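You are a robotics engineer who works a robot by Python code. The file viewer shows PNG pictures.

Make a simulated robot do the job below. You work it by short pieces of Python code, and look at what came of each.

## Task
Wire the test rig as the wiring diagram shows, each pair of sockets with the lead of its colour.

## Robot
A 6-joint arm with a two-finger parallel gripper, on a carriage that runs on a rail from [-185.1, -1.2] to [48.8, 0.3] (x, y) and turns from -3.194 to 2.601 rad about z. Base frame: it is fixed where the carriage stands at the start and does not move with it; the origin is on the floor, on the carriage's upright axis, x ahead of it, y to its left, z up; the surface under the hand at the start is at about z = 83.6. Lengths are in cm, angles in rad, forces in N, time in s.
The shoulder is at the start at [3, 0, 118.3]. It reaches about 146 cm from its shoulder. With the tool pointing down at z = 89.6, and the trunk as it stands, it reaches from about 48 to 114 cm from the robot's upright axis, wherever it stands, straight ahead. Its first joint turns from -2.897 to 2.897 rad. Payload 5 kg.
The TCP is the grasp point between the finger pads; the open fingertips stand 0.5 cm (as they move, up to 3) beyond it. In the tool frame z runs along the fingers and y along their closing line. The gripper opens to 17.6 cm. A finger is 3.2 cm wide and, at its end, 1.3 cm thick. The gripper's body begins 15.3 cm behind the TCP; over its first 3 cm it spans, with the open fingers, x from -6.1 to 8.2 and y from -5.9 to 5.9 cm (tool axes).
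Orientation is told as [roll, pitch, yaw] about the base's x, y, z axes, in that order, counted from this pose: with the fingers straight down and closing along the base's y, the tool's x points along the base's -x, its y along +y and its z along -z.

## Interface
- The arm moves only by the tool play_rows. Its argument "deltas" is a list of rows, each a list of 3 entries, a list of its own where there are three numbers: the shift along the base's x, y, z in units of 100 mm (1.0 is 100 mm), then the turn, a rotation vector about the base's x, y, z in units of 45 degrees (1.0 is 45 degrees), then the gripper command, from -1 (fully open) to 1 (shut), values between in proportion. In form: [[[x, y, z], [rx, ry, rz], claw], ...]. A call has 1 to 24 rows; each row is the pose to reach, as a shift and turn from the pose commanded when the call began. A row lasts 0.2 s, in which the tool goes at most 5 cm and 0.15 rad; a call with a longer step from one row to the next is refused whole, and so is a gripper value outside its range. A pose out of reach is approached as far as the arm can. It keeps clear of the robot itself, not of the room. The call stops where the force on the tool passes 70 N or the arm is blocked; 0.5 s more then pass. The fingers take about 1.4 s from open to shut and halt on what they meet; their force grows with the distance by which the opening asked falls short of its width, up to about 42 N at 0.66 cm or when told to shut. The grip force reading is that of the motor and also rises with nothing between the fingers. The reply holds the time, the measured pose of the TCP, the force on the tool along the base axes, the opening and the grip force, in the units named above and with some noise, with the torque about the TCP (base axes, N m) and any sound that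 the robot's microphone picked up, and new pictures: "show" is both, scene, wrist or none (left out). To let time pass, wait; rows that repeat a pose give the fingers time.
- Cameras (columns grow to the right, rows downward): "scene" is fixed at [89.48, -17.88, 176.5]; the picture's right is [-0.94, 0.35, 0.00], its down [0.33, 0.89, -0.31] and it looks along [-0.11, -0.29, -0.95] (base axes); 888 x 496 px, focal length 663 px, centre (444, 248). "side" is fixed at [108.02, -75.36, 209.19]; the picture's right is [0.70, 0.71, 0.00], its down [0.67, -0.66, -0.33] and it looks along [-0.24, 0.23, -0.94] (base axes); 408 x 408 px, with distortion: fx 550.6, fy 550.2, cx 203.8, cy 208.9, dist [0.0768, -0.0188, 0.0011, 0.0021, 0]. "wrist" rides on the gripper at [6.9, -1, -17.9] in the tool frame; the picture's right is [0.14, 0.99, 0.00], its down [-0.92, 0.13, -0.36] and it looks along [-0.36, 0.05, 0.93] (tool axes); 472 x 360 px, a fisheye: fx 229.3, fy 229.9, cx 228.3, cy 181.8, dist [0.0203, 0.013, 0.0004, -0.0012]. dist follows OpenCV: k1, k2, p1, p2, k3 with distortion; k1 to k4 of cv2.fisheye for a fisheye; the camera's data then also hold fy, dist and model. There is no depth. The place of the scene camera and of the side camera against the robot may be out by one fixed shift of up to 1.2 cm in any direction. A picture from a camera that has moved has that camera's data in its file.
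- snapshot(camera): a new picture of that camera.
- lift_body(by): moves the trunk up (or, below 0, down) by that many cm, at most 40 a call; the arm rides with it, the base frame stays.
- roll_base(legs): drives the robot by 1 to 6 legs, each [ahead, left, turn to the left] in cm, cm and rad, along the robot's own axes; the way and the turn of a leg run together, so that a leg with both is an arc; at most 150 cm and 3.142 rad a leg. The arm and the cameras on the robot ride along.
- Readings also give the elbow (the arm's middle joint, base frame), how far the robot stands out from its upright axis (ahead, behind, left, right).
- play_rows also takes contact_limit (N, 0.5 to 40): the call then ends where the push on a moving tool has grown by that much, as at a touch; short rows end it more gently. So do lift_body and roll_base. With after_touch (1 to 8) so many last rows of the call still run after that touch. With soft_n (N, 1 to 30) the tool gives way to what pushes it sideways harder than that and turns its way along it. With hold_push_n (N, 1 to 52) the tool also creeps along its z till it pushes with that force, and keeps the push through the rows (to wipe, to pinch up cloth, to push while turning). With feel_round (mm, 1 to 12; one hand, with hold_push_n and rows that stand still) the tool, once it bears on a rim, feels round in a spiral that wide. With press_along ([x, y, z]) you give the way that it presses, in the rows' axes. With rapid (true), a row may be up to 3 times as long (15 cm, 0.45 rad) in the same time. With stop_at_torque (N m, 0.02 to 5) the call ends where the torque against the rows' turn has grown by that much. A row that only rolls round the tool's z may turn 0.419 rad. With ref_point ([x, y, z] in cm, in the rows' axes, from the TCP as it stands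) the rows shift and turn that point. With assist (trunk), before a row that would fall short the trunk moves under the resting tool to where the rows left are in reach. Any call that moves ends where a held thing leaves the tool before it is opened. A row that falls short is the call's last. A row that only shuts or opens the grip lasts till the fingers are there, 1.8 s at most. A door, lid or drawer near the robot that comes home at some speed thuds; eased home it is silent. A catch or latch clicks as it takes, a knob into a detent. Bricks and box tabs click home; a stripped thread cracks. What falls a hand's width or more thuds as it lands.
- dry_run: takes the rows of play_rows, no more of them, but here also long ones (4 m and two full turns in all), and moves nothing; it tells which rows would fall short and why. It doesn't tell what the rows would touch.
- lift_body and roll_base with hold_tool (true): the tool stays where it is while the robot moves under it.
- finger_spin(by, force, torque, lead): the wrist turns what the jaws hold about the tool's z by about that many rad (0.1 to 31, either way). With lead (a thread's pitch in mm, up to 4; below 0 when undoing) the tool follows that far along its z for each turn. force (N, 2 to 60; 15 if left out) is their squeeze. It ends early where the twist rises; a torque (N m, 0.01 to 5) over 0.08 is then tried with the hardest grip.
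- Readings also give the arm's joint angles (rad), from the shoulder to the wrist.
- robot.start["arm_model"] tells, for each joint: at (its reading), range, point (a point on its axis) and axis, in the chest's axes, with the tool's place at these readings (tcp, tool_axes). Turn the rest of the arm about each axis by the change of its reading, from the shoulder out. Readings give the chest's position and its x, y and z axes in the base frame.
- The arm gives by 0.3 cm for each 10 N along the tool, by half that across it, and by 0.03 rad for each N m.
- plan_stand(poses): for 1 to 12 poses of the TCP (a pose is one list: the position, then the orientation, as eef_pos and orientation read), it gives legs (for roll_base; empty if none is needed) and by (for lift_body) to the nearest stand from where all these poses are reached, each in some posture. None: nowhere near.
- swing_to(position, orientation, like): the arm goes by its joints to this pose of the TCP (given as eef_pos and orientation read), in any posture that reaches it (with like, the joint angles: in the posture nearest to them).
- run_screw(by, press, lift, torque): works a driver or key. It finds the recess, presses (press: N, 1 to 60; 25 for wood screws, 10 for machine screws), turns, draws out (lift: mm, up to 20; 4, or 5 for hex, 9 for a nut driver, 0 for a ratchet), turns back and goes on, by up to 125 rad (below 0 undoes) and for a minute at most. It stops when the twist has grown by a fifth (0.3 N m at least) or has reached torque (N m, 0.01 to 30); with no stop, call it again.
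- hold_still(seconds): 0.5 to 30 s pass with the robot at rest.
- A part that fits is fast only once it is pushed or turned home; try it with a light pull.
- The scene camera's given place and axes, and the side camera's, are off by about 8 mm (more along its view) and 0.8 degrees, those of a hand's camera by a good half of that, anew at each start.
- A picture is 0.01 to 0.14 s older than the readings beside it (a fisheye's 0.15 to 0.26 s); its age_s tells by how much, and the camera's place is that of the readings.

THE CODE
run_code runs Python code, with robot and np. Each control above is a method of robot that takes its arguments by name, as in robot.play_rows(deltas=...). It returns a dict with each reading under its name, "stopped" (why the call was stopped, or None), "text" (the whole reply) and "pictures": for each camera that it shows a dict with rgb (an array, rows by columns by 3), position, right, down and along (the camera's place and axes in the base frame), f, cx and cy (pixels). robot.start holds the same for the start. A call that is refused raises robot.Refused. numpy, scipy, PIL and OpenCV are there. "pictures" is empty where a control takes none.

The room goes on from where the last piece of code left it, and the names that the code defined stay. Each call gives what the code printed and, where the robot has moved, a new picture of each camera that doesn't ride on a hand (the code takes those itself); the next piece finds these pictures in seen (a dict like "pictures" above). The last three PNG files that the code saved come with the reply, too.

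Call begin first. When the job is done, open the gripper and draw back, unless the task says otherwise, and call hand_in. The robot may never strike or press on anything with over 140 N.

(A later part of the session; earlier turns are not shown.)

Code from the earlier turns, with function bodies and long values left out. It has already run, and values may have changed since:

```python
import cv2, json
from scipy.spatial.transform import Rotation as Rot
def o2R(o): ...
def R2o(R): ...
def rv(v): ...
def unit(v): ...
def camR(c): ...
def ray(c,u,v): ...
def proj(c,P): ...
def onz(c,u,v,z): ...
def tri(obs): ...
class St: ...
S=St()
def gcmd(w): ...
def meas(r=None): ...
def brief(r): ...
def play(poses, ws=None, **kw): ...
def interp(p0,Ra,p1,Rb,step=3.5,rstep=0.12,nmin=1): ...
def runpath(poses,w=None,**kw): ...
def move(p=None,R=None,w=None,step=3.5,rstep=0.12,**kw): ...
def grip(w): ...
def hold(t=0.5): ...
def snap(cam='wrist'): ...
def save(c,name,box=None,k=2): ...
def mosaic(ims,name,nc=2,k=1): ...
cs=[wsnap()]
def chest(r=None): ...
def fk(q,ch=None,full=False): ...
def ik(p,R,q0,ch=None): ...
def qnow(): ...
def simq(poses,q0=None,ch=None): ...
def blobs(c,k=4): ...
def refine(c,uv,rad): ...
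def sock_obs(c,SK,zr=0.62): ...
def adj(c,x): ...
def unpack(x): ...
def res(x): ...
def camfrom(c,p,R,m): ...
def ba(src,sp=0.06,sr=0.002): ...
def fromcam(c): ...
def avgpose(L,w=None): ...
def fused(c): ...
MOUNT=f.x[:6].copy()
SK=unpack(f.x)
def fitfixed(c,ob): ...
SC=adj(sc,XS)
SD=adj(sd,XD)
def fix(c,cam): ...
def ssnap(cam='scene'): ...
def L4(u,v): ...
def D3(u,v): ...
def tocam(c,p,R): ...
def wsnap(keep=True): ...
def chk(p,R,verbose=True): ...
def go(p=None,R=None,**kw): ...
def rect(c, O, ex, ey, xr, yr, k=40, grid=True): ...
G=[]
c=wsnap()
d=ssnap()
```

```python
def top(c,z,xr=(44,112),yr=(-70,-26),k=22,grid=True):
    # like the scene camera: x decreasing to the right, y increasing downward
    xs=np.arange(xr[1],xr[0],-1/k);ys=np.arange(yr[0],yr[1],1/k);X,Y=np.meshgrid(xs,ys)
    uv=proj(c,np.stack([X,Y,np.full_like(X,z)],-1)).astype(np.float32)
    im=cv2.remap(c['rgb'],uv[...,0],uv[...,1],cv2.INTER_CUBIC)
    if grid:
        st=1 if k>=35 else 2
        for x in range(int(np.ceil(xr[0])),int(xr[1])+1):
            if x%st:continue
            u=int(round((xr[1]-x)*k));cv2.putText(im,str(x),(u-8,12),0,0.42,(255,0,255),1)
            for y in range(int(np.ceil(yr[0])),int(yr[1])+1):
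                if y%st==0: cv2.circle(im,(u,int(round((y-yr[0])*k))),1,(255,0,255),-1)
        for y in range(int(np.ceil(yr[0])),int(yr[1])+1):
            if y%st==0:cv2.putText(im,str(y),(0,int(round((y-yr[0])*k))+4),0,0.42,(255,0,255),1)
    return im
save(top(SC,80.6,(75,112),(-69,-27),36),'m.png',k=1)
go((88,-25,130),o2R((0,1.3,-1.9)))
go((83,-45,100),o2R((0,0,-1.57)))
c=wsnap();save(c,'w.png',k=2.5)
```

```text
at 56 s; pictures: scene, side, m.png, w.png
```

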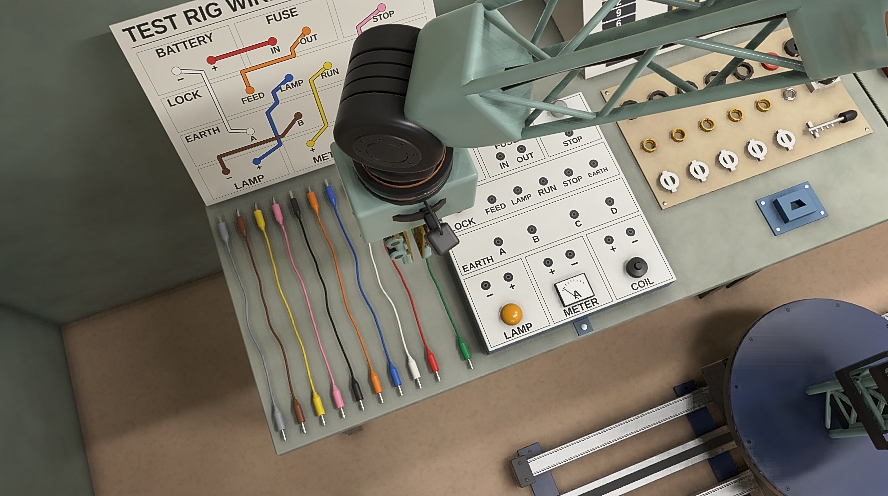

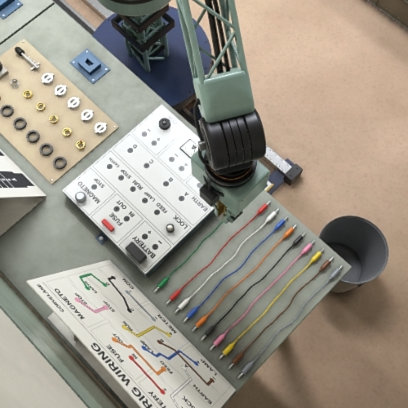

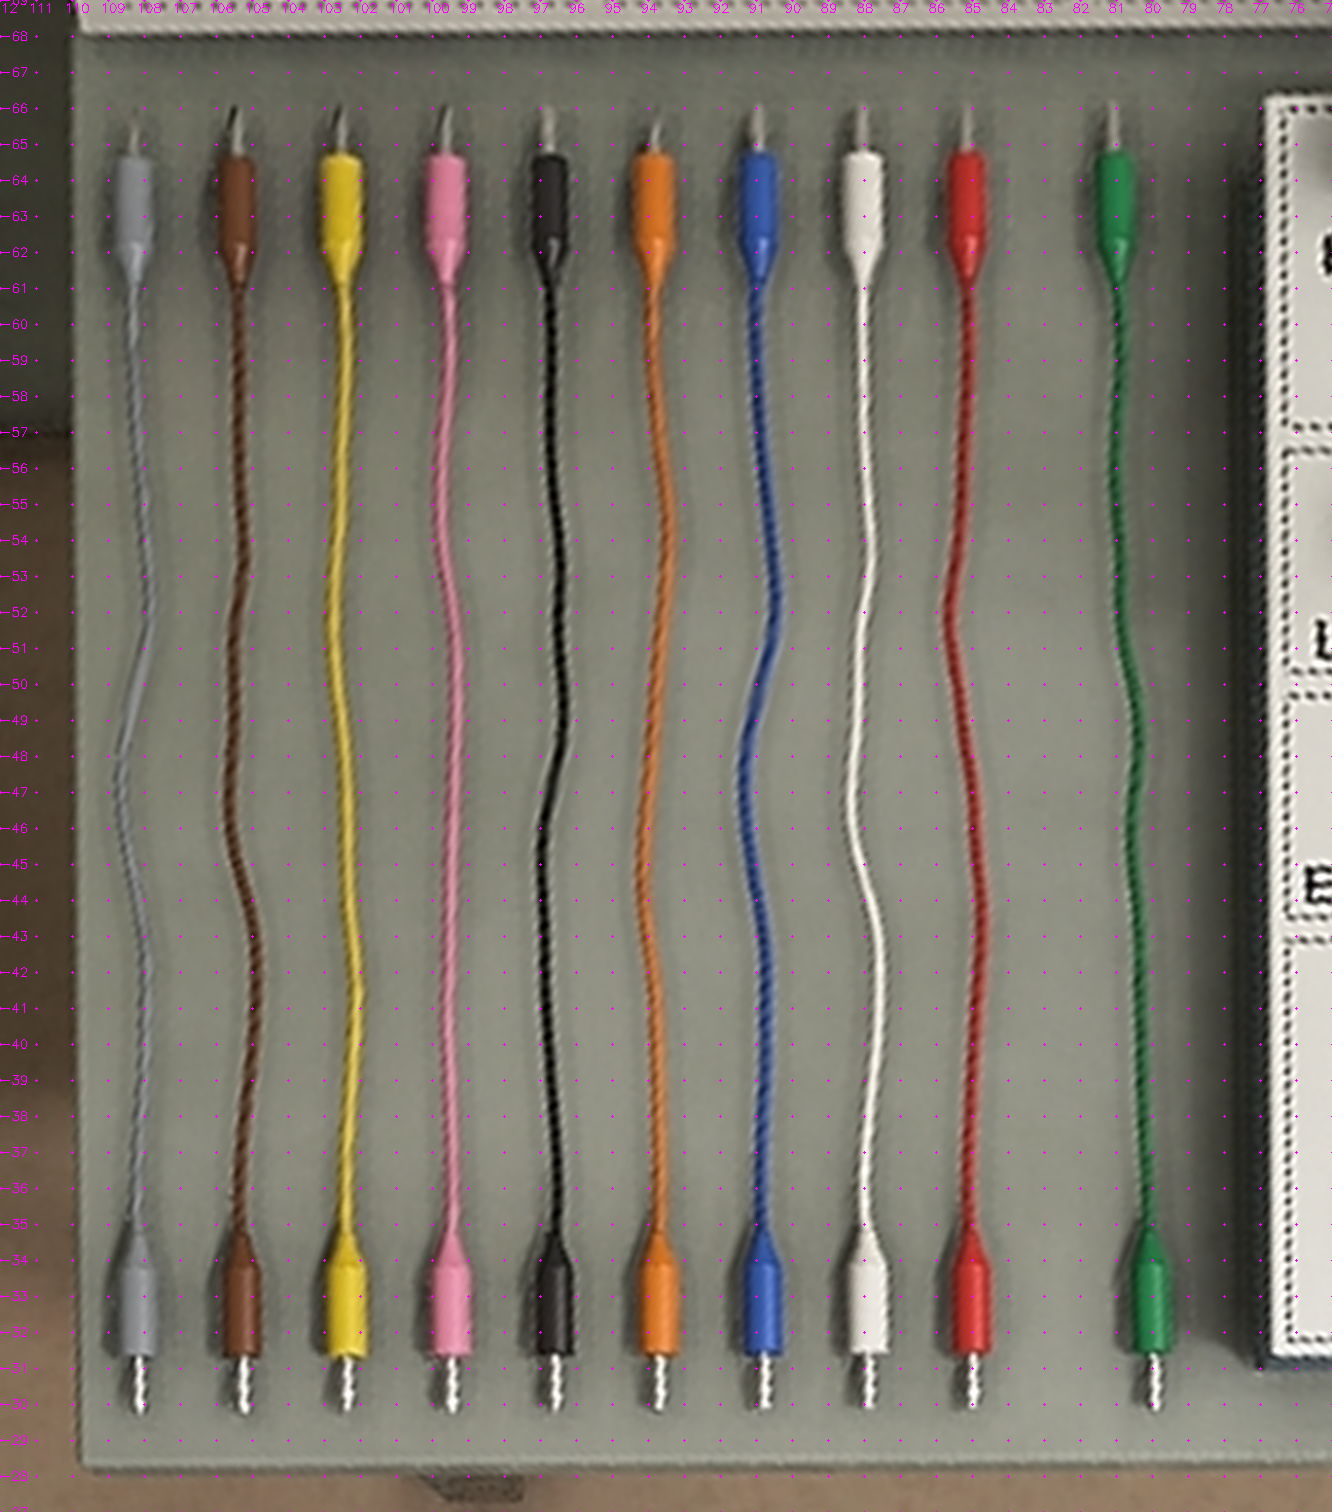

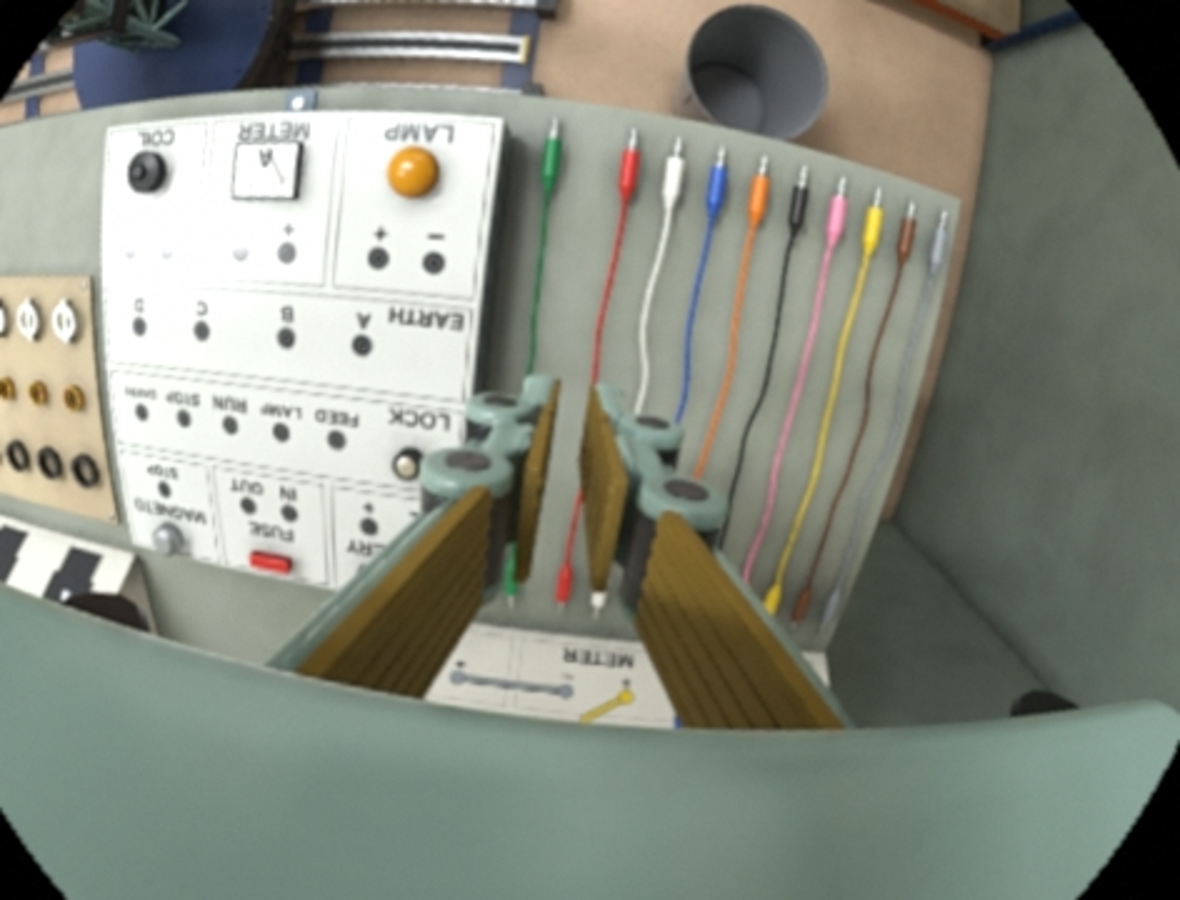

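```python
def avgmeas(n=3):
    L=[];F=[]
    for i in range(n):
        r=hold(0.5);L+=[meas(r),fk(qnow())];F.append(r.get('mean force',r['wrist_force']))
    p,R=avgpose(L);return p,R,np.mean(F,0)
def touch(dirn,dist,lim=3,step=0.15):
    n=int(np.ceil(dist/step));p0=S.p.copy();dirn=unit(dirn)
    ps=[(p0+dirn*dist*i/n,S.R) for i in range(1,n+1)]
    for i in range(0,n,24):
        r=play(ps[i:i+24],contact_limit=lim)
        if r['stopped']:break
    return r
grip(0.6)
go((82.7,-38,85))
r=touch((0,0,-1),3.5);print(r['text']);p,R,F=avgmeas();print(p,R2o(R),F,S.last.get('mean force'))
go(S.p+[0,0,3],o2R((0,0,-1.57)))
```

```text
time_s: 61.8
eef_pos: [82.65, -37.83, 82.8]
orientation: [-0.003, -0.001, -1.569]
wrist_force: [0.1, -0.6, 0.0]
ft_torque: [-0.02, 0.02, 0.01]
gripper_width: 0.6
grasp_force: 0.1
joint angles: [0.443, 0.977, 0.0, 1.522, -0.002, 0.644, 1.126]
elbow: [54.07, -24.48, 150.89]
joints allow a turn about the tool's z of: [1.745, -4.014]
trunk travel left (down, up): [-15.0, 20.0]
robot x, y, heading: [-0.11, -0.07, -0.003]
stands out: [89.7, 208.2, 35.0, 44.3]
chest position: [0.04, 0.1, 118.35]
chest axes: [[1.0, -0.0001, 0.0], [0.0001, 1.0, 0.0], [0.0, 0.0, 1.0]]
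stopped in row 18: the force on the tool changed by as much as was asked; the commanded pose now lies on the row's line, as far along as the tool got
[ 82.691 -37.965  82.746] [-0.002 -0.001 -1.569] [ 0.093 -0.13  -0.003] [-0.09, -0.04, 0.08]
at 64 s; pictures: scene, side
```

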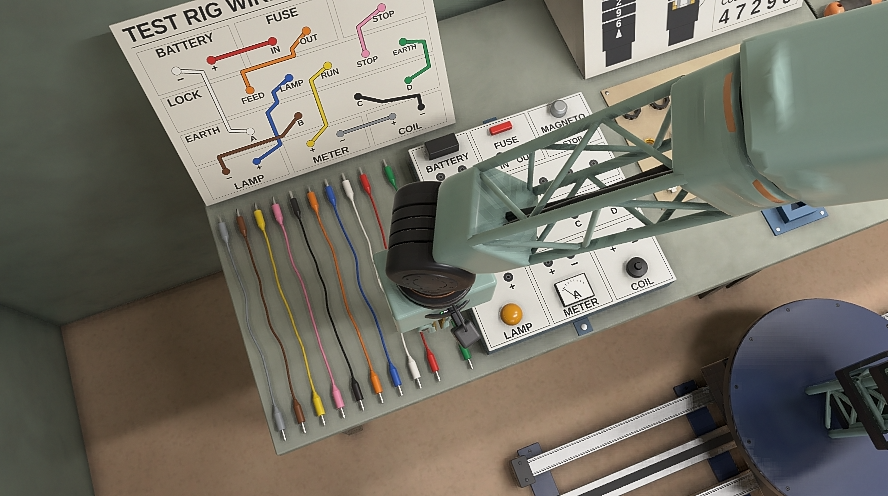

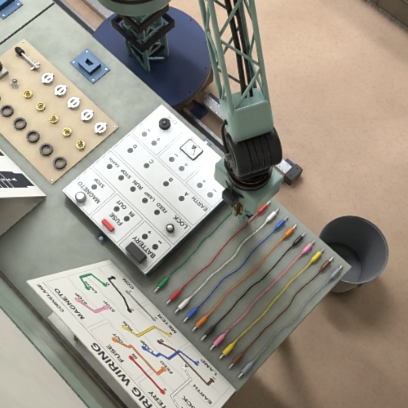

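```python
def play(poses,ws=None,**kw):
    rows=[]
    for i,(p,R) in enumerate(poses):
        w=S.w if ws is None else (ws[i] if hasattr(ws,'__len__') else ws)
        rows.append([((np.array(p)-S.p)/10).tolist(),(Rot.from_matrix(R@S.R.T).as_rotvec()/(np.pi/4)).tolist(),gcmd(w)])
    kw.setdefault('show','none')
    r=robot.play_rows(deltas=rows,**kw)
    S.last=r;S.w=w
    for k in r:
        if 'sound' in k or 'heard' in k or 'microphone' in k: print('SOUND',k,r[k])
    if r['stopped']:
        pm,Rm=avgpose([meas(r),fk(qnow())]);best=None;prev=(S.p,S.R)
        for cur in poses:
            for p,R in [prev]+interp(np.array(prev[0]),prev[1],np.array(cur[0]),cur[1],nmin=20):
                e=np.linalg.norm(p-pm)+20*np.linalg.norm(Rot.from_matrix(R@Rm.T).as_rotvec())
                if best is None or e<best[0]:best=(e,p,R)
            prev=cur
        if 'row\'s line' in r['text'] and best[0]<1.0: S.p,S.R=best[1].copy(),best[2]
        else: S.p,S.R=pm,Rm
    else: S.p,S.R=np.array(poses[-1][0],float),poses[-1][1]
    return r
def runpath(poses,w=None,**kw):
    for i in range(0,len(poses),24):
        r=play(poses[i:i+24],w,**kw)
        if r['stopped']: print('STOPPED',r['stopped']); return r
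    return r
def avgmeas(n=3):
    L=[];F=[]
    for i in range(n):
        r=hold(0.5);L+=[meas(r),fk(qnow())];F.append(r.get('mean force',r['wrist_force']))
    p,R=avgpose(L);return p,R,np.mean(F,0)
def sync(n=3):
    p,R,F=avgmeas(n);S.p,S.R=p,R;return F
def contact_z(dist=3):
    F0=avgmeas(1)[2];r=touch((0,0,-1),dist);assert r['stopped']
    out=[]
    for i in range(4):
        move(S.p+[0,0,-0.06]);p,R,F=avgmeas(2);out.append((p[2],S.p[2],F[2]-F0[2]))
        if F[2]-F0[2]>7:break
    move(S.p+[0,0,1.5]);print(np.array(out).T)
sync()
go((82.7,-38,83.6),o2R((0,0,-1.57)));contact_z()
for a in [0.5,0.785,0.96]:
    go((82.7,-42,85),o2R((0,a,-1.57)));go((82.7,-42,84));contact_z()
go((82.7,-42,95));go((60.7,-46,95),o2R((0,0,-1.57)));go((60.7,-46,87.5));contact_z();go((60.7,-46,97))
```

```text
[[82.794 82.77  82.726 82.725]
 [82.73  82.67  82.61  82.55 ]
 [ 2.065  5.     4.85   7.29 ]]
[[83.229 83.229 83.181 83.186]
 [83.167 83.107 83.047 82.987]
 [ 0.185 -0.12   2.355  4.895]]
[[83.102 83.115 83.114 83.044]
 [83.04  82.98  82.92  82.86 ]
 [ 2.75   5.08   4.89   7.06 ]]
[[82.828 82.899 82.905 82.895]
 [82.83  82.77  82.71  82.65 ]
 [ 2.94   5.285  5.505  5.15 ]]
[[86.346 86.346 86.342 86.331]
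 [86.285 86.225 86.165 86.105]
 [ 3.265  3.18   5.58   5.62 ]]
at 121 s; pictures: scene, side
```

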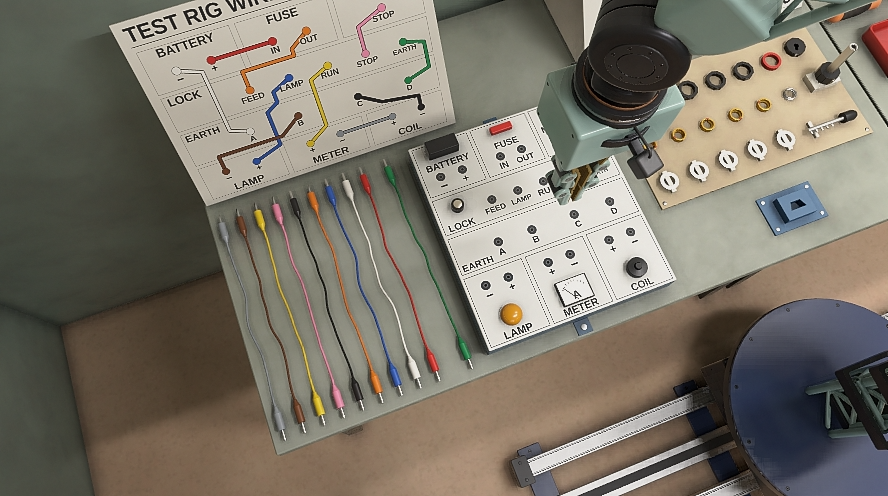

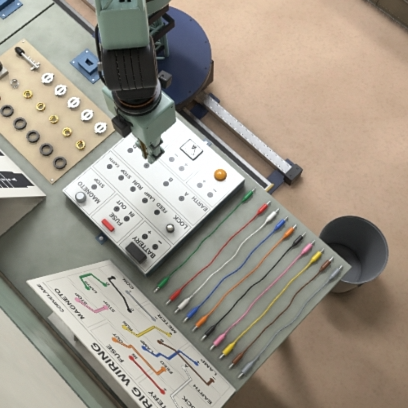

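```python
ZT=80.0;ZR=83.56
def line3(obs):
    N=[];D=[]
    for c,a,b in obs:
        n=unit(np.cross(ray(c,*a),ray(c,*b)));N.append(n);D.append(n@c['position'])
    N=np.array(N);D=np.array(D)
    for z in (80,90,100,110):
        print(z,np.linalg.lstsq(N[:,:2],D-N[:,2]*z,rcond=None)[0])
W0=tocam(cs[0],*fused(cs[0]))
print('card2 edge');line3([(SC,(586,78),(545,8)),(SD,D3(136,589),D3(0,594)),(W0,(141,51.5),(5,38))])
print(onz(SC,586,78,80.3))
print('diagram right edge');line3([(SC,(455,122),(433,2)),(SD,D3(330,780),D3(80,845))])
for z in (100,103,106,109):print(z,onz(SD,*D3(80,845),z),onz(SC,109,26,z))
c=wsnap();save(c,'w.png',k=2)
```

```text
card2 edge
80 [ 43.973 -68.93 ]
90 [ 46.979 -70.411]
100 [ 49.984 -71.892]
110 [ 52.99  -73.374]
[ 43.944 -68.678  80.3  ]
diagram right edge
80 [ 67.754 -68.473]
90 [ 67.724 -74.362]
100 [ 67.694 -80.251]
110 [ 67.665 -86.14 ]
100 [ 65.475 -84.099 100.   ] [111.643 -88.899 100.   ]
103 [ 66.627 -83.853 103.   ] [110.791 -86.181 103.   ]
106 [ 67.779 -83.607 106.   ] [109.94  -83.462 106.   ]
109 [ 68.931 -83.361 109.   ] [109.088 -80.744 109.   ]
at 121 s; pictures: scene, side, w.png
```

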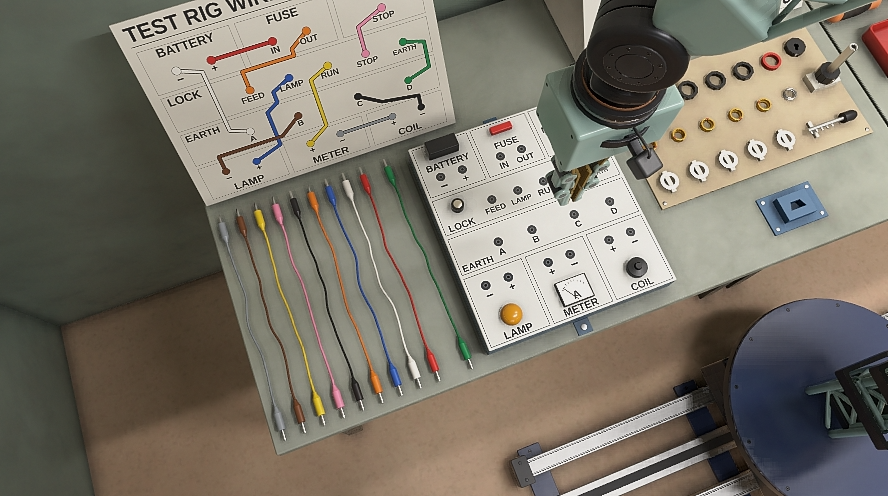

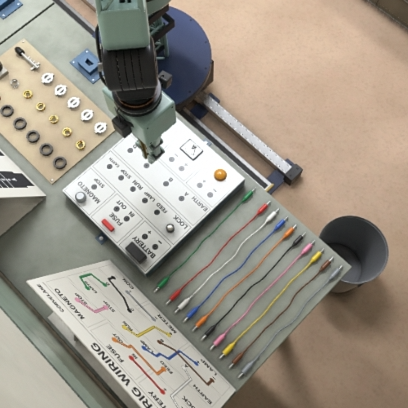

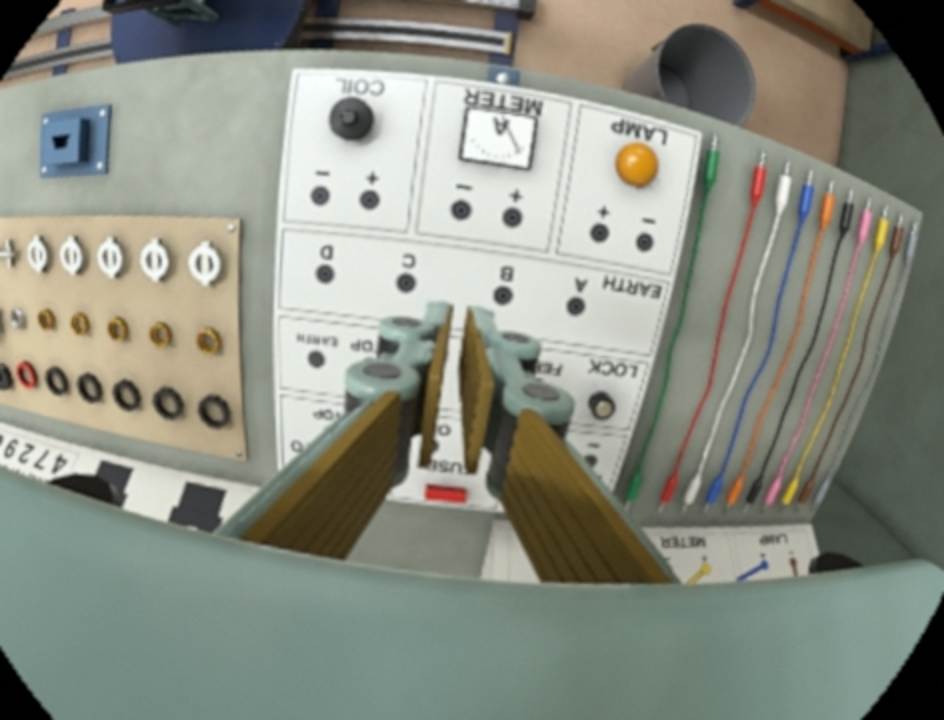

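```python
EZ=np.array([0,0,1.]);LF=2.87
def graspR(d,a):
    d=unit(d);up=unit(EZ-d*(EZ@d));z=d*np.sin(a)-up*np.cos(a);x=d*np.cos(a)+up*np.sin(a)
    return np.array([x,np.cross(z,x),z]).T
def grasp_pose(front,d,a,back=1.85,deep=0.5):
    # front: centre of the body's front face; d pin direction
    d=unit(d);R=graspR(d,a);up=unit(EZ-d*(EZ@d))
    C1=np.array(front)-d*back-up*deep
    return C1+1.6*R[:,0]-LF*R[:,2],R
PROF=[(1.6,0.0),(1.55,0.2),(0,0.2),(0,0.55),(-2.45,0.55),(-3.45,0.18)]
def outline(c,front,d):
    front=np.array(front,float);d=unit(d);n=unit(np.cross(d,front-c['position']))
    pts=[front+d*s+n*r for s,r in PROF]+[front+d*s-n*r for s,r in PROF[::-1]]
    return proj(c,np.array(pts))
def zoom(c,P,half=3.5,size=420,plugs=(),marks=(),rings=()):
    P=np.array(P,float);uv=proj(c,P);k=size/(2*half*c['f']/np.linalg.norm(P-c['position']))
    M=np.array([[k,0,size/2-k*uv[0]],[0,k,size/2-k*uv[1]]]);im=cv2.warpAffine(c['rgb'],M,(size,size),flags=cv2.INTER_CUBIC)
    T=lambda q:((np.asarray(q)-uv)*k+size/2)
    for fr,d in plugs: cv2.polylines(im,[np.round(T(outline(c,fr,d))*16).astype(np.int32)],True,(0,255,255),1,cv2.LINE_AA,4)
    for m in marks: cv2.drawMarker(im,tuple(int(round(t)) for t in T(proj(c,m))),(255,0,255),cv2.MARKER_CROSS,9,1)
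    for m in rings:
        th=np.linspace(0,6.283,30);cv2.polylines(im,[np.round(T(proj(c,m+0.65*np.c_[np.cos(th),np.sin(th),0*th]))*16).astype(np.int32)],True,(255,0,255),1,cv2.LINE_AA,4)
    c['zoom']=(uv,k,size);return im
def unzoom(c,u,v):
    uv,k,size=c['zoom'];return (np.array([u,v])-size/2)/k+uv
def route(wps,q0=None):
    ps=[];p,R=S.p,S.R
    for p1,R1 in wps:
        p1=p if p1 is None else np.array(p1,float);R1=R if R1 is None else R1
        ps+=interp(p,R,p1,R1);p,R=p1,R1
    return simq(ps,q0)
print(proj(SC,[44,-68.8-0.577*15,95]))
fr=np.array([81.07,-64.72,80.55]);dd=unit([0.035,-1,0])
gp,gR=grasp_pose(fr,dd,np.radians(60))
wps=[((66,-46,100),o2R((0,0,-0.3))),((72,-48,100),o2R((0,0.3,0.9))),(gp+[0,4,14],gR),(gp+[0,0,3],gR)]
print(route(wps));print(route(wps+[(gp+[0,10,20],gR),((52,-52,95),o2R((0,-0.52,1.57)))]))
grip(1.8)
for p_,R_ in wps: go(p_,R_)
c=wsnap();d=ssnap();e=ssnap('side')
mosaic([zoom(k,fr,plugs=[(fr,dd)]) for k in (c,d,e)],'m.png',3);save(c,'w.png',k=2)
```

```text
[582.378 -22.832]
{'ok': True, 'marg': array([2.188, 0.955, 0.685, 1.131, 1.076, 1.868]), 'dq': np.float64(0.1461948212948092), 'q5': np.float64(0.597), 'q': array([ 0.4  ,  1.104,  1.614, -1.731,  0.92 , -0.488])}
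{'ok': True, 'marg': array([1.911, 0.955, 0.685, 1.131, 0.882, 0.271]), 'dq': np.float64(0.261001128444905), 'q5': np.float64(0.5156533944321282), 'q': array([ 0.951,  0.846,  1.627,  0.326,  1.126, -2.731])}
at 132 s; pictures: scene, side, m.png, w.png
```

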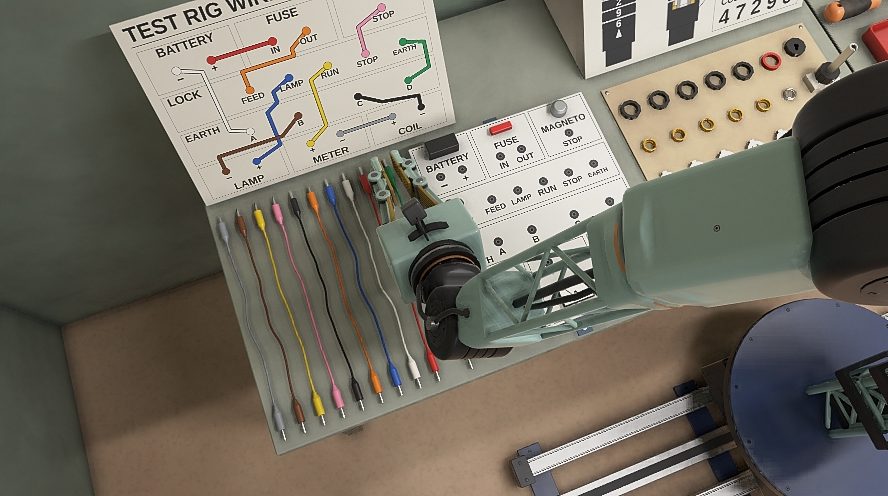

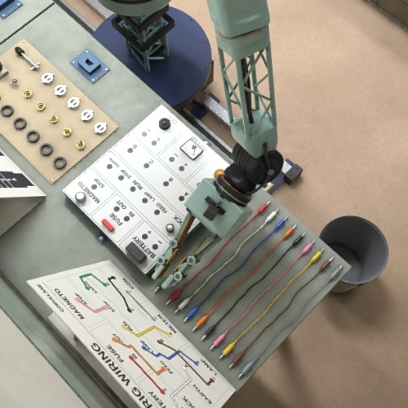

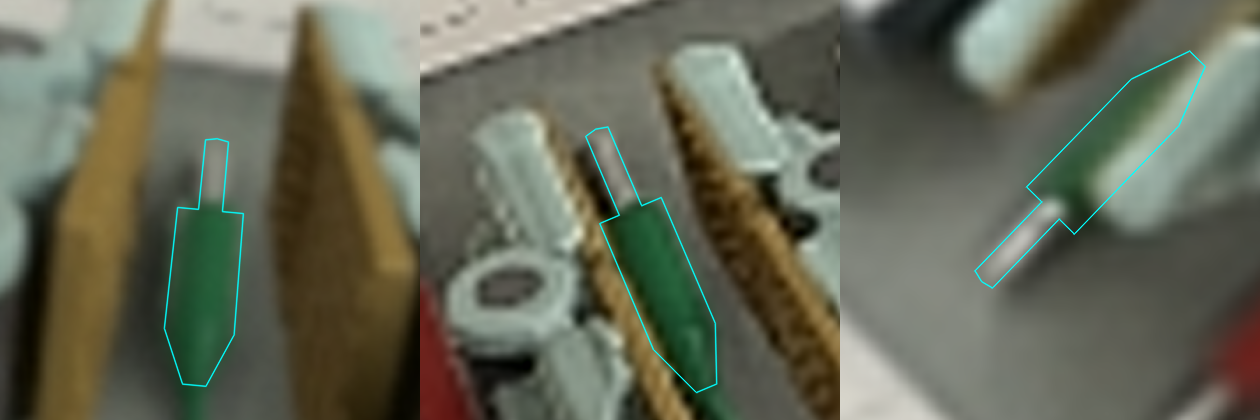

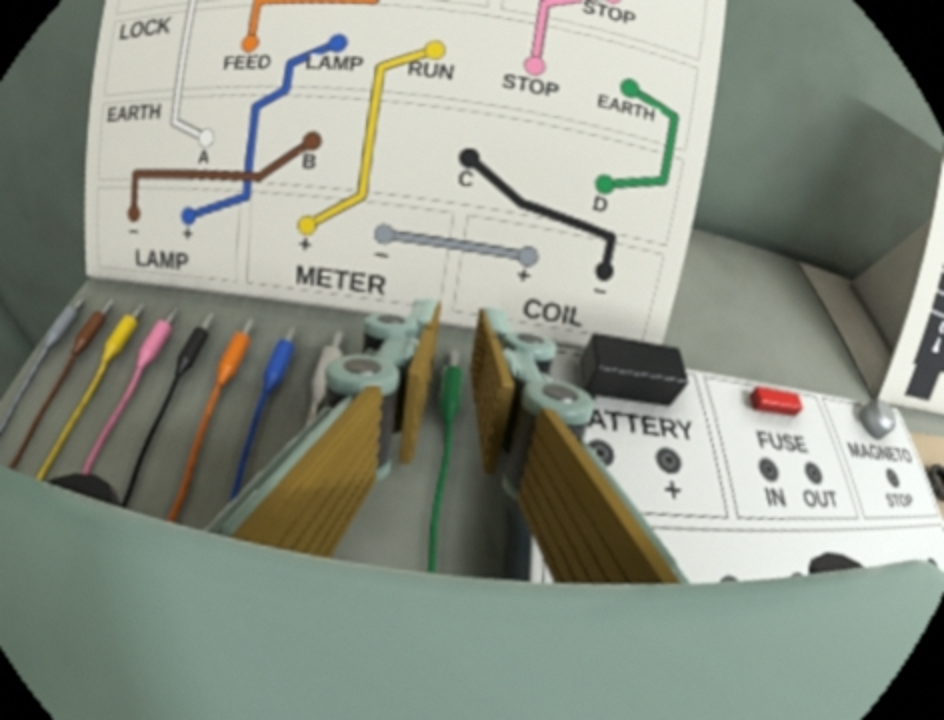

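```python
grip(1.5)
sync(2)
go(gp+[0.12,0,1.0],gR)
r=touch((0,0,-1),1.3,lim=3,step=0.13);p,R,F=avgmeas(2);print(r['stopped'],p-gp,F)
c=wsnap();d=ssnap();e=ssnap('side')
mosaic([zoom(k,fr,plugs=[(fr,dd)]) for k in (c,d,e)],'m.png',3)
```

```text
stopped in row 10: the force on the tool changed by as much as was asked; the commanded pose now lies on the row's line, as far along as the tool got [-0.121  0.172 -0.115] [ 0.28 -0.07  0.48]
at 138 s; pictures: scene, side, m.png
```

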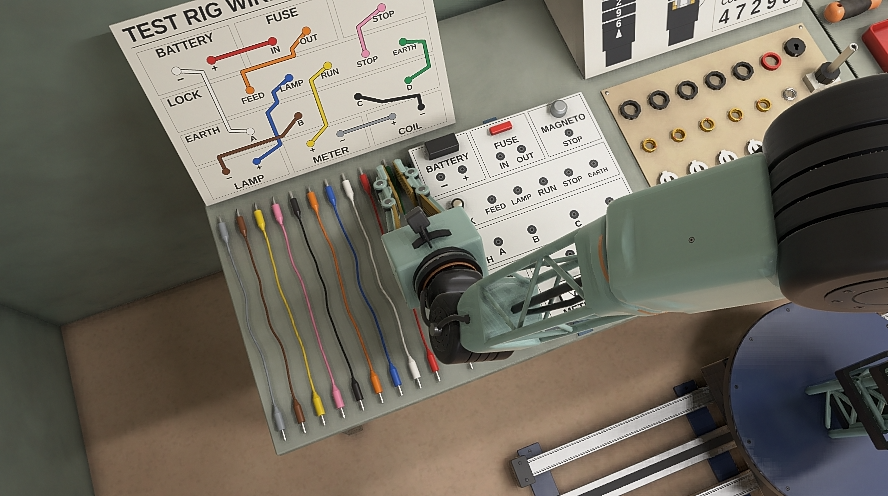

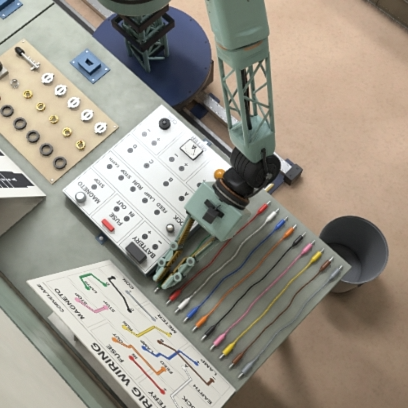

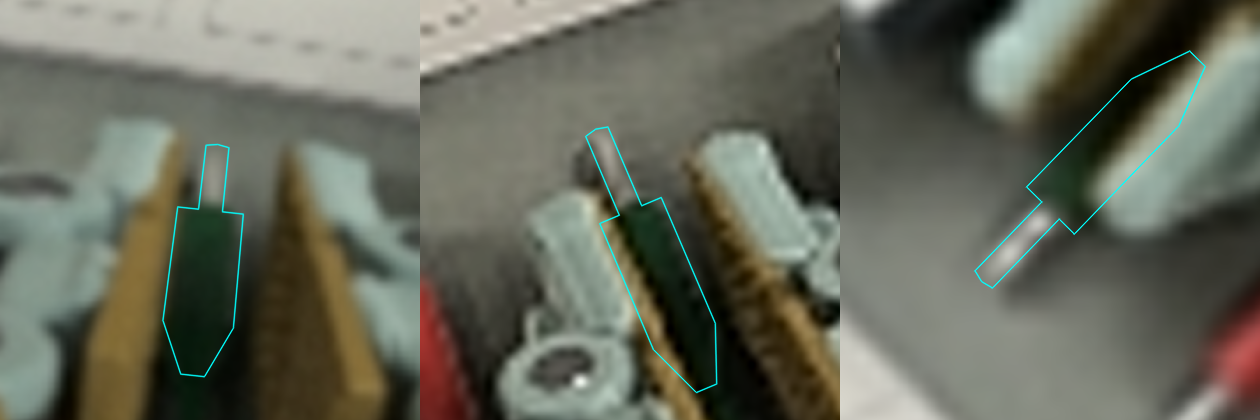

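```python
r=grip(0.65);brief(r);r=grip(0.2);brief(r)
p,R,F=avgmeas(2);print(F)
frT=R.T@(fr-p);frT[1]=0;dT=R.T@dd;dT[1]=0;dT=unit(dT);print(frT,dT)
go(S.p+[0.2,0,3.5],step=1);brief(S.last)
def held(c): return c['p']+c['R']@frT,c['R']@dT
def look3(name='m.png',half=3.5,rings=(),size=420):
    global c,d,e
    c=wsnap();d=ssnap();e=ssnap('side');h=held(c)
    mosaic([zoom(k,h[0],half,size,plugs=[h],rings=rings) for k in (c,d,e)],name,3);return h
look3()
```

```text
t 138.9 p [80.82, -61.02, 82.73] o [0.004, 1.045, 1.61] F [-0.6, 0.2, -0.7] T [0.01, 0.04, 0.0] w 1.02 gf 26.0 stop None mean force: [0.22, 0.13, -0.2]
t 139.3 p [80.82, -61.02, 82.73] o [0.004, 1.045, 1.61] F [-0.4, 1.3, -0.7] T [-0.02, 0.02, 0.0] w 1.02 gf 41.4 stop None mean force: [-0.02, 0.24, -0.04]
[-0.285 -0.195  0.015]
[-0.042  0.     4.315] [0.502 0.    0.865]
t 141.6 p [81.0, -60.98, 86.13] o [0.004, 1.045, 1.61] F [-0.4, -0.1, 0.7] T [-0.01, -0.01, 0.0] w 1.02 gf 41.9 stop None
at 142 s; pictures: scene, side, m.png
```

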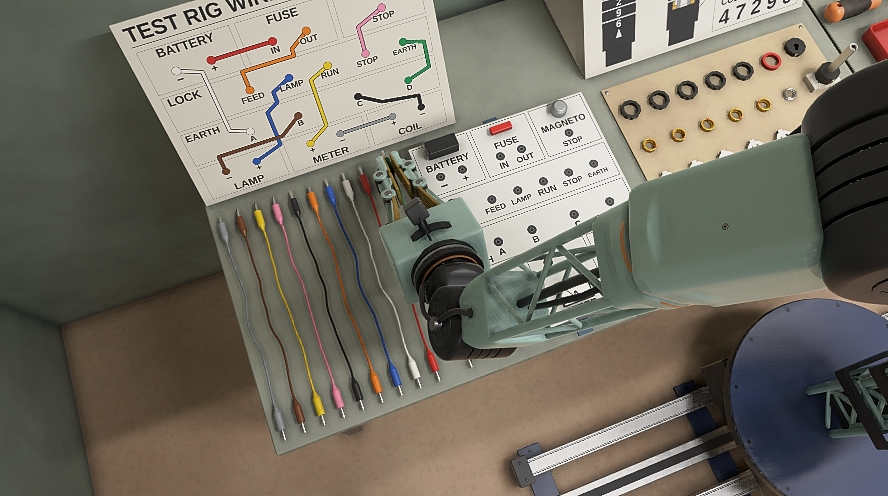

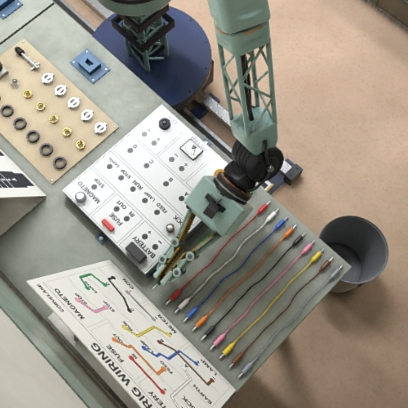

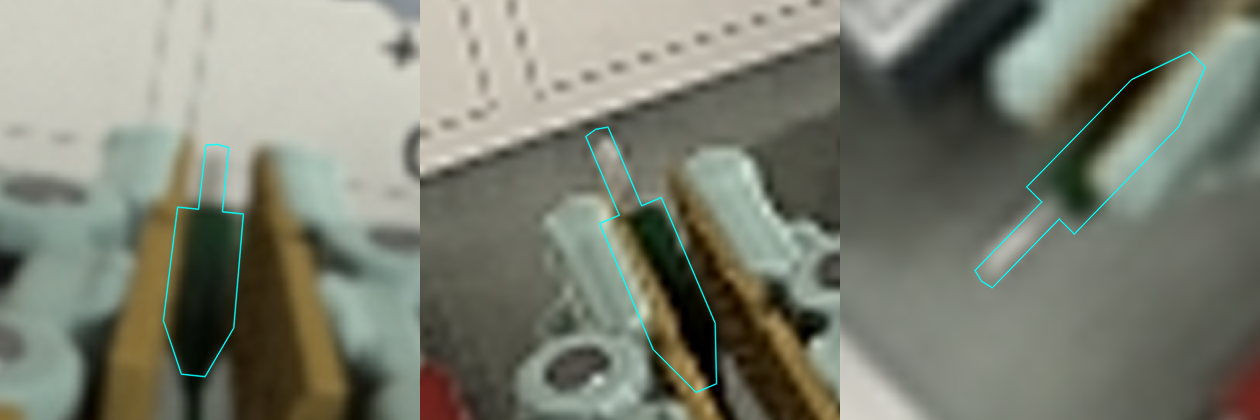

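```python
def insR(yaw):
    # tool orientation with the held pin straight down; yaw as in the orientation reading (1.57: hand on the -y side)
    R=o2R((0,-0.5,yaw));v=R@dT;ax=np.cross(v,-EZ);return rv(unit(ax)*np.arcsin(np.linalg.norm(ax)))@R if np.linalg.norm(ax)>1e-6 else R
def tipT(): return frT+1.6*dT
def tip_pose(tip,R): return np.array(tip,float)-R@tipT(),R
go((81,-52,98),step=2.5)
go(*tip_pose((80,-48,100),insR(1.57)),rstep=0.1)
look3();save(c,'w.png',k=2)
```

```text
at 148 s; pictures: scene, side, m.png, w.png
```

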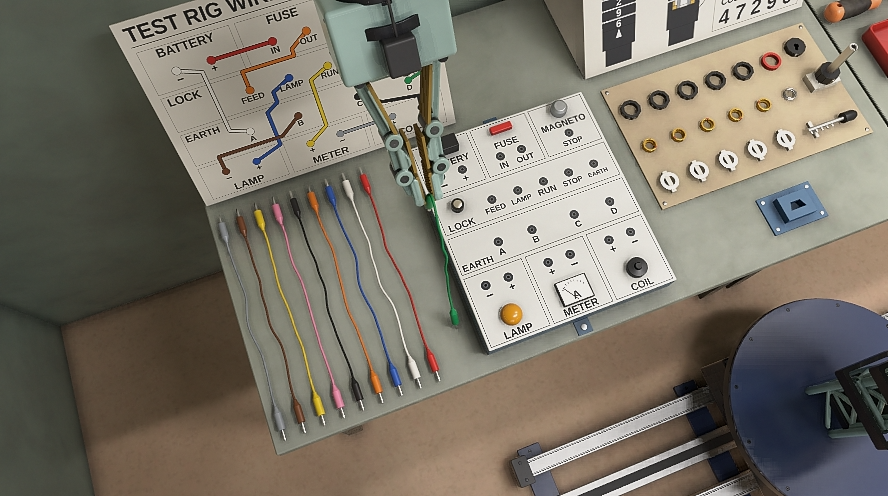

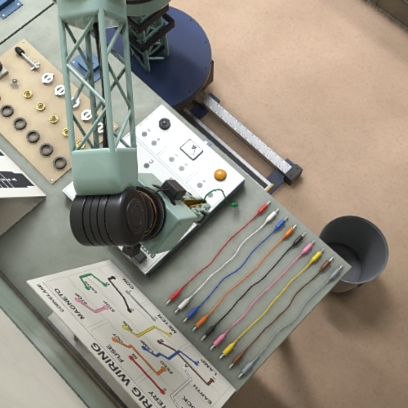

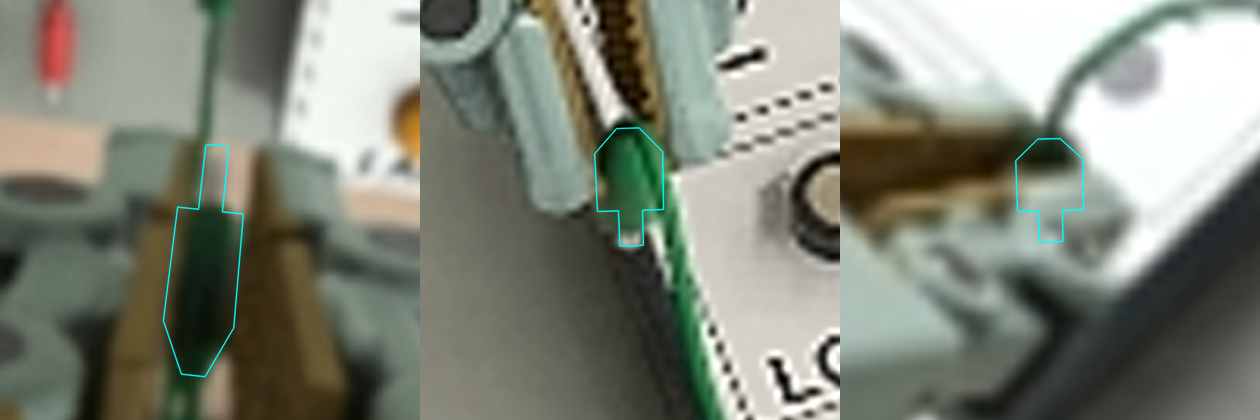

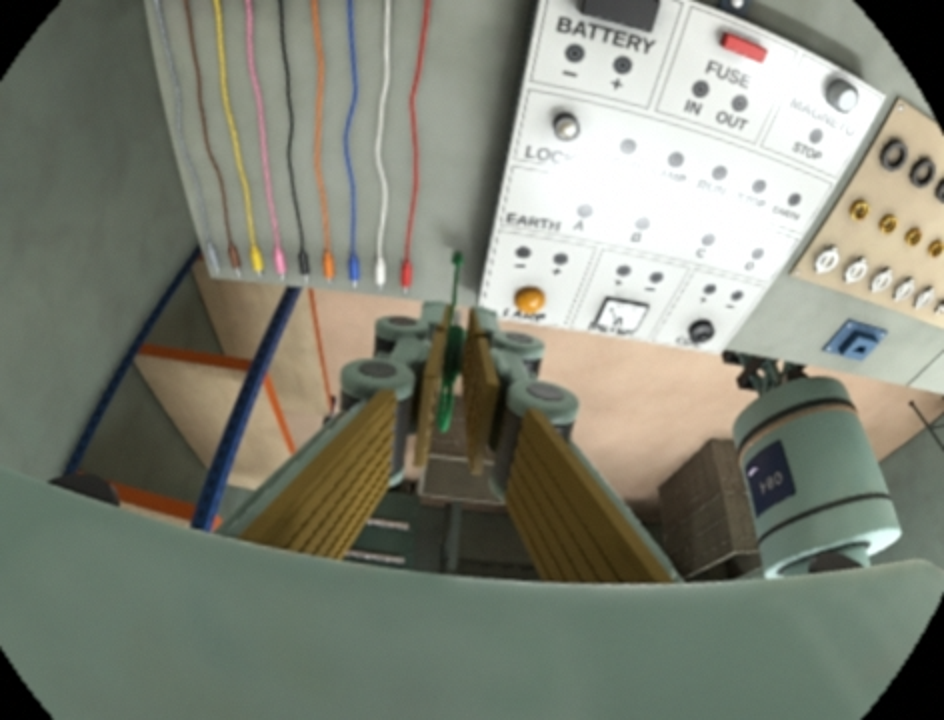

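```python
print(tri([(d,(454,318)),(e,(235,205)),(c,(228.5,130))]))
go(S.p+[0,0,8],step=1.5);hold(2)
go(S.p+[-18,-3,0],step=1.5);hold(2)
c=wsnap();d=ssnap();e=ssnap('side');print(held(c))
save(c,'w.png',(130,60,330,260),4);save(d,'d.png',(460,110,660,330),4)
```

```text
[ 79.918 -37.37   82.624]
(array([ 61.653, -50.895, 109.632]), array([ 0.001,  0.002, -1.   ]))
at 157 s; pictures: scene, side, w.png, d.png
```

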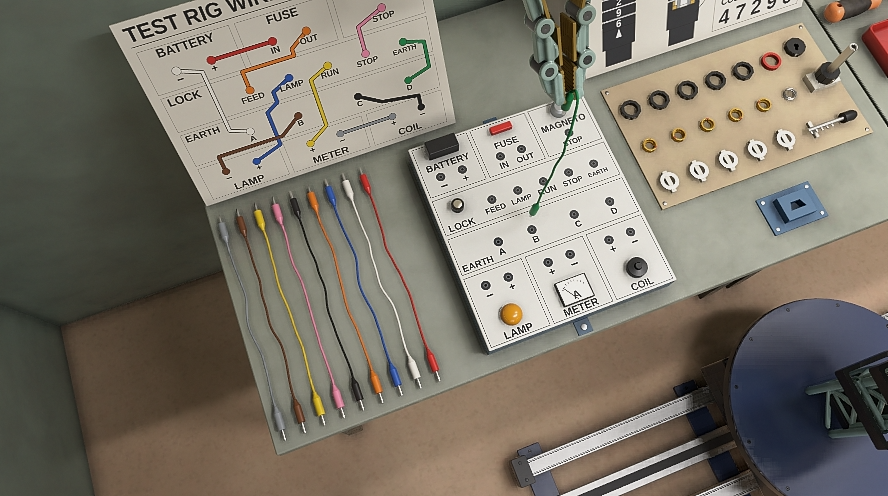

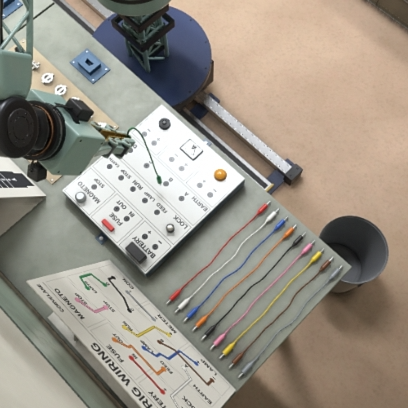

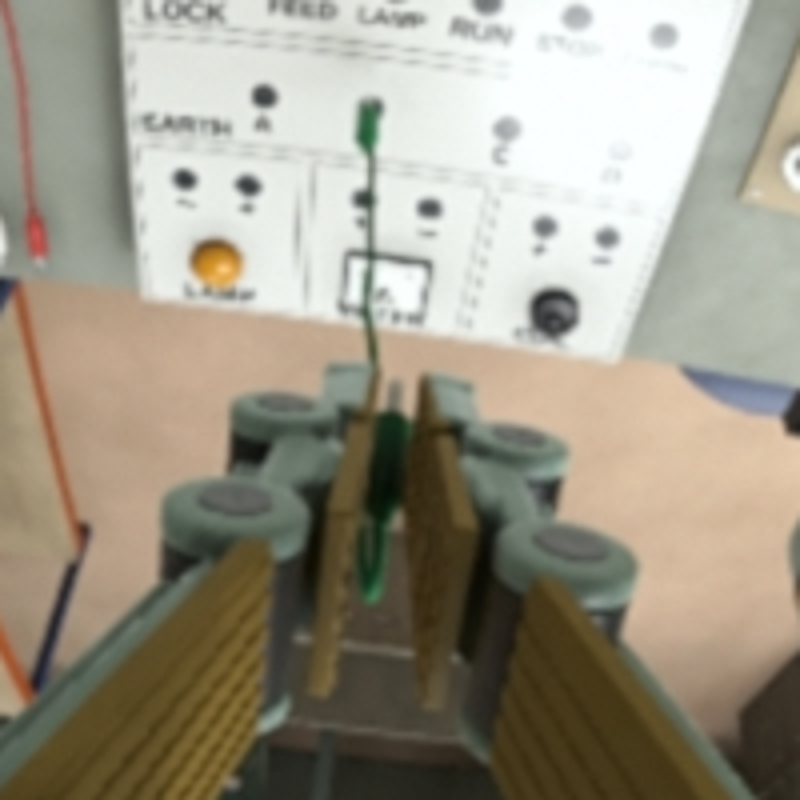

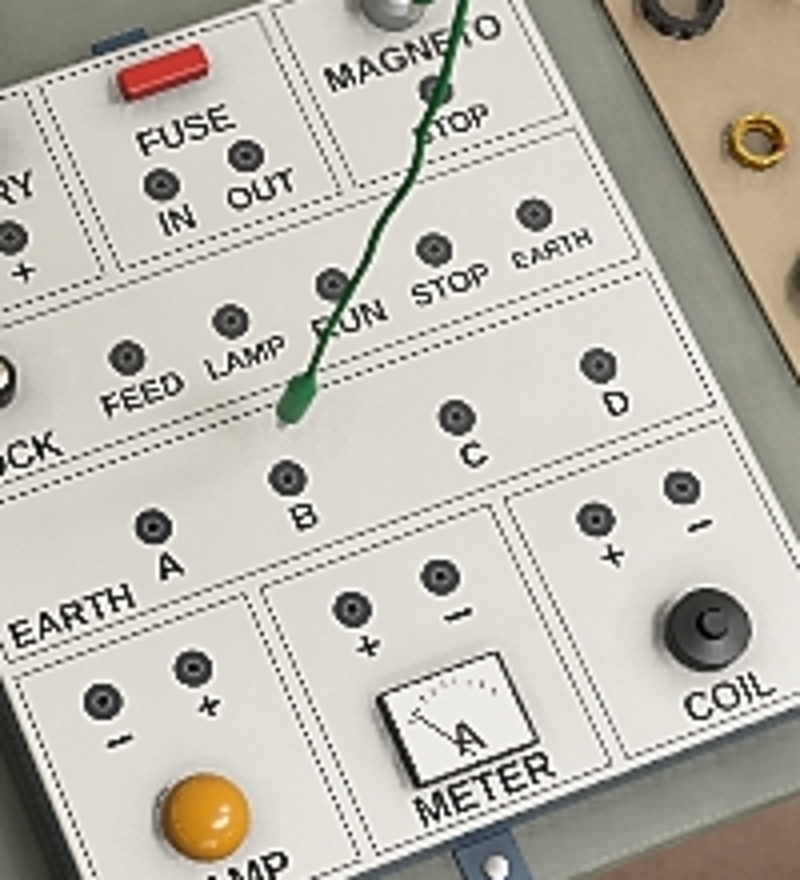

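```python
P2=tri([(d,(534,209)),(e,(160,181)),(c,(222,92))]);print(P2,P2-held(c)[0])
Ri=insR(0.6)
print(route([tip_pose((59,-47,106),Ri),tip_pose(SK['LEARTH']+[0,0,2],Ri)]))
go(*tip_pose((59,-47,106),Ri),step=1.5,rstep=0.08);hold(1)
go(*tip_pose((59,-47,102),Ri),step=1);hold(1)
ims=[ssnap()['rgb'][80:360,400:700]]
for t in [(56,-49,96),(53,-51.2,90),SK['LEARTH']+[0,0,1.5]]:
    go(*tip_pose(t,Ri),step=1);hold(0.5);ims.append(ssnap()['rgb'][80:360,400:700])
mosaic(ims,'d.png',4,1.5)
look3(rings=[SK['LEARTH']],half=4);save(c,'w.png',k=2)
```

```text
[ 64.018 -47.234  88.053] [  2.365   3.66  -21.579]
{'ok': True, 'marg': array([1.761, 1.28 , 0.596, 1.959, 0.539, 0.45 ]), 'dq': np.float64(0.07198489991998092), 'q5': np.float64(0.685620930498454), 'q': array([ 1.101,  0.779,  1.969,  0.903,  0.686, -2.497])}
at 173 s; pictures: scene, side, d.png, m.png, w.png
```

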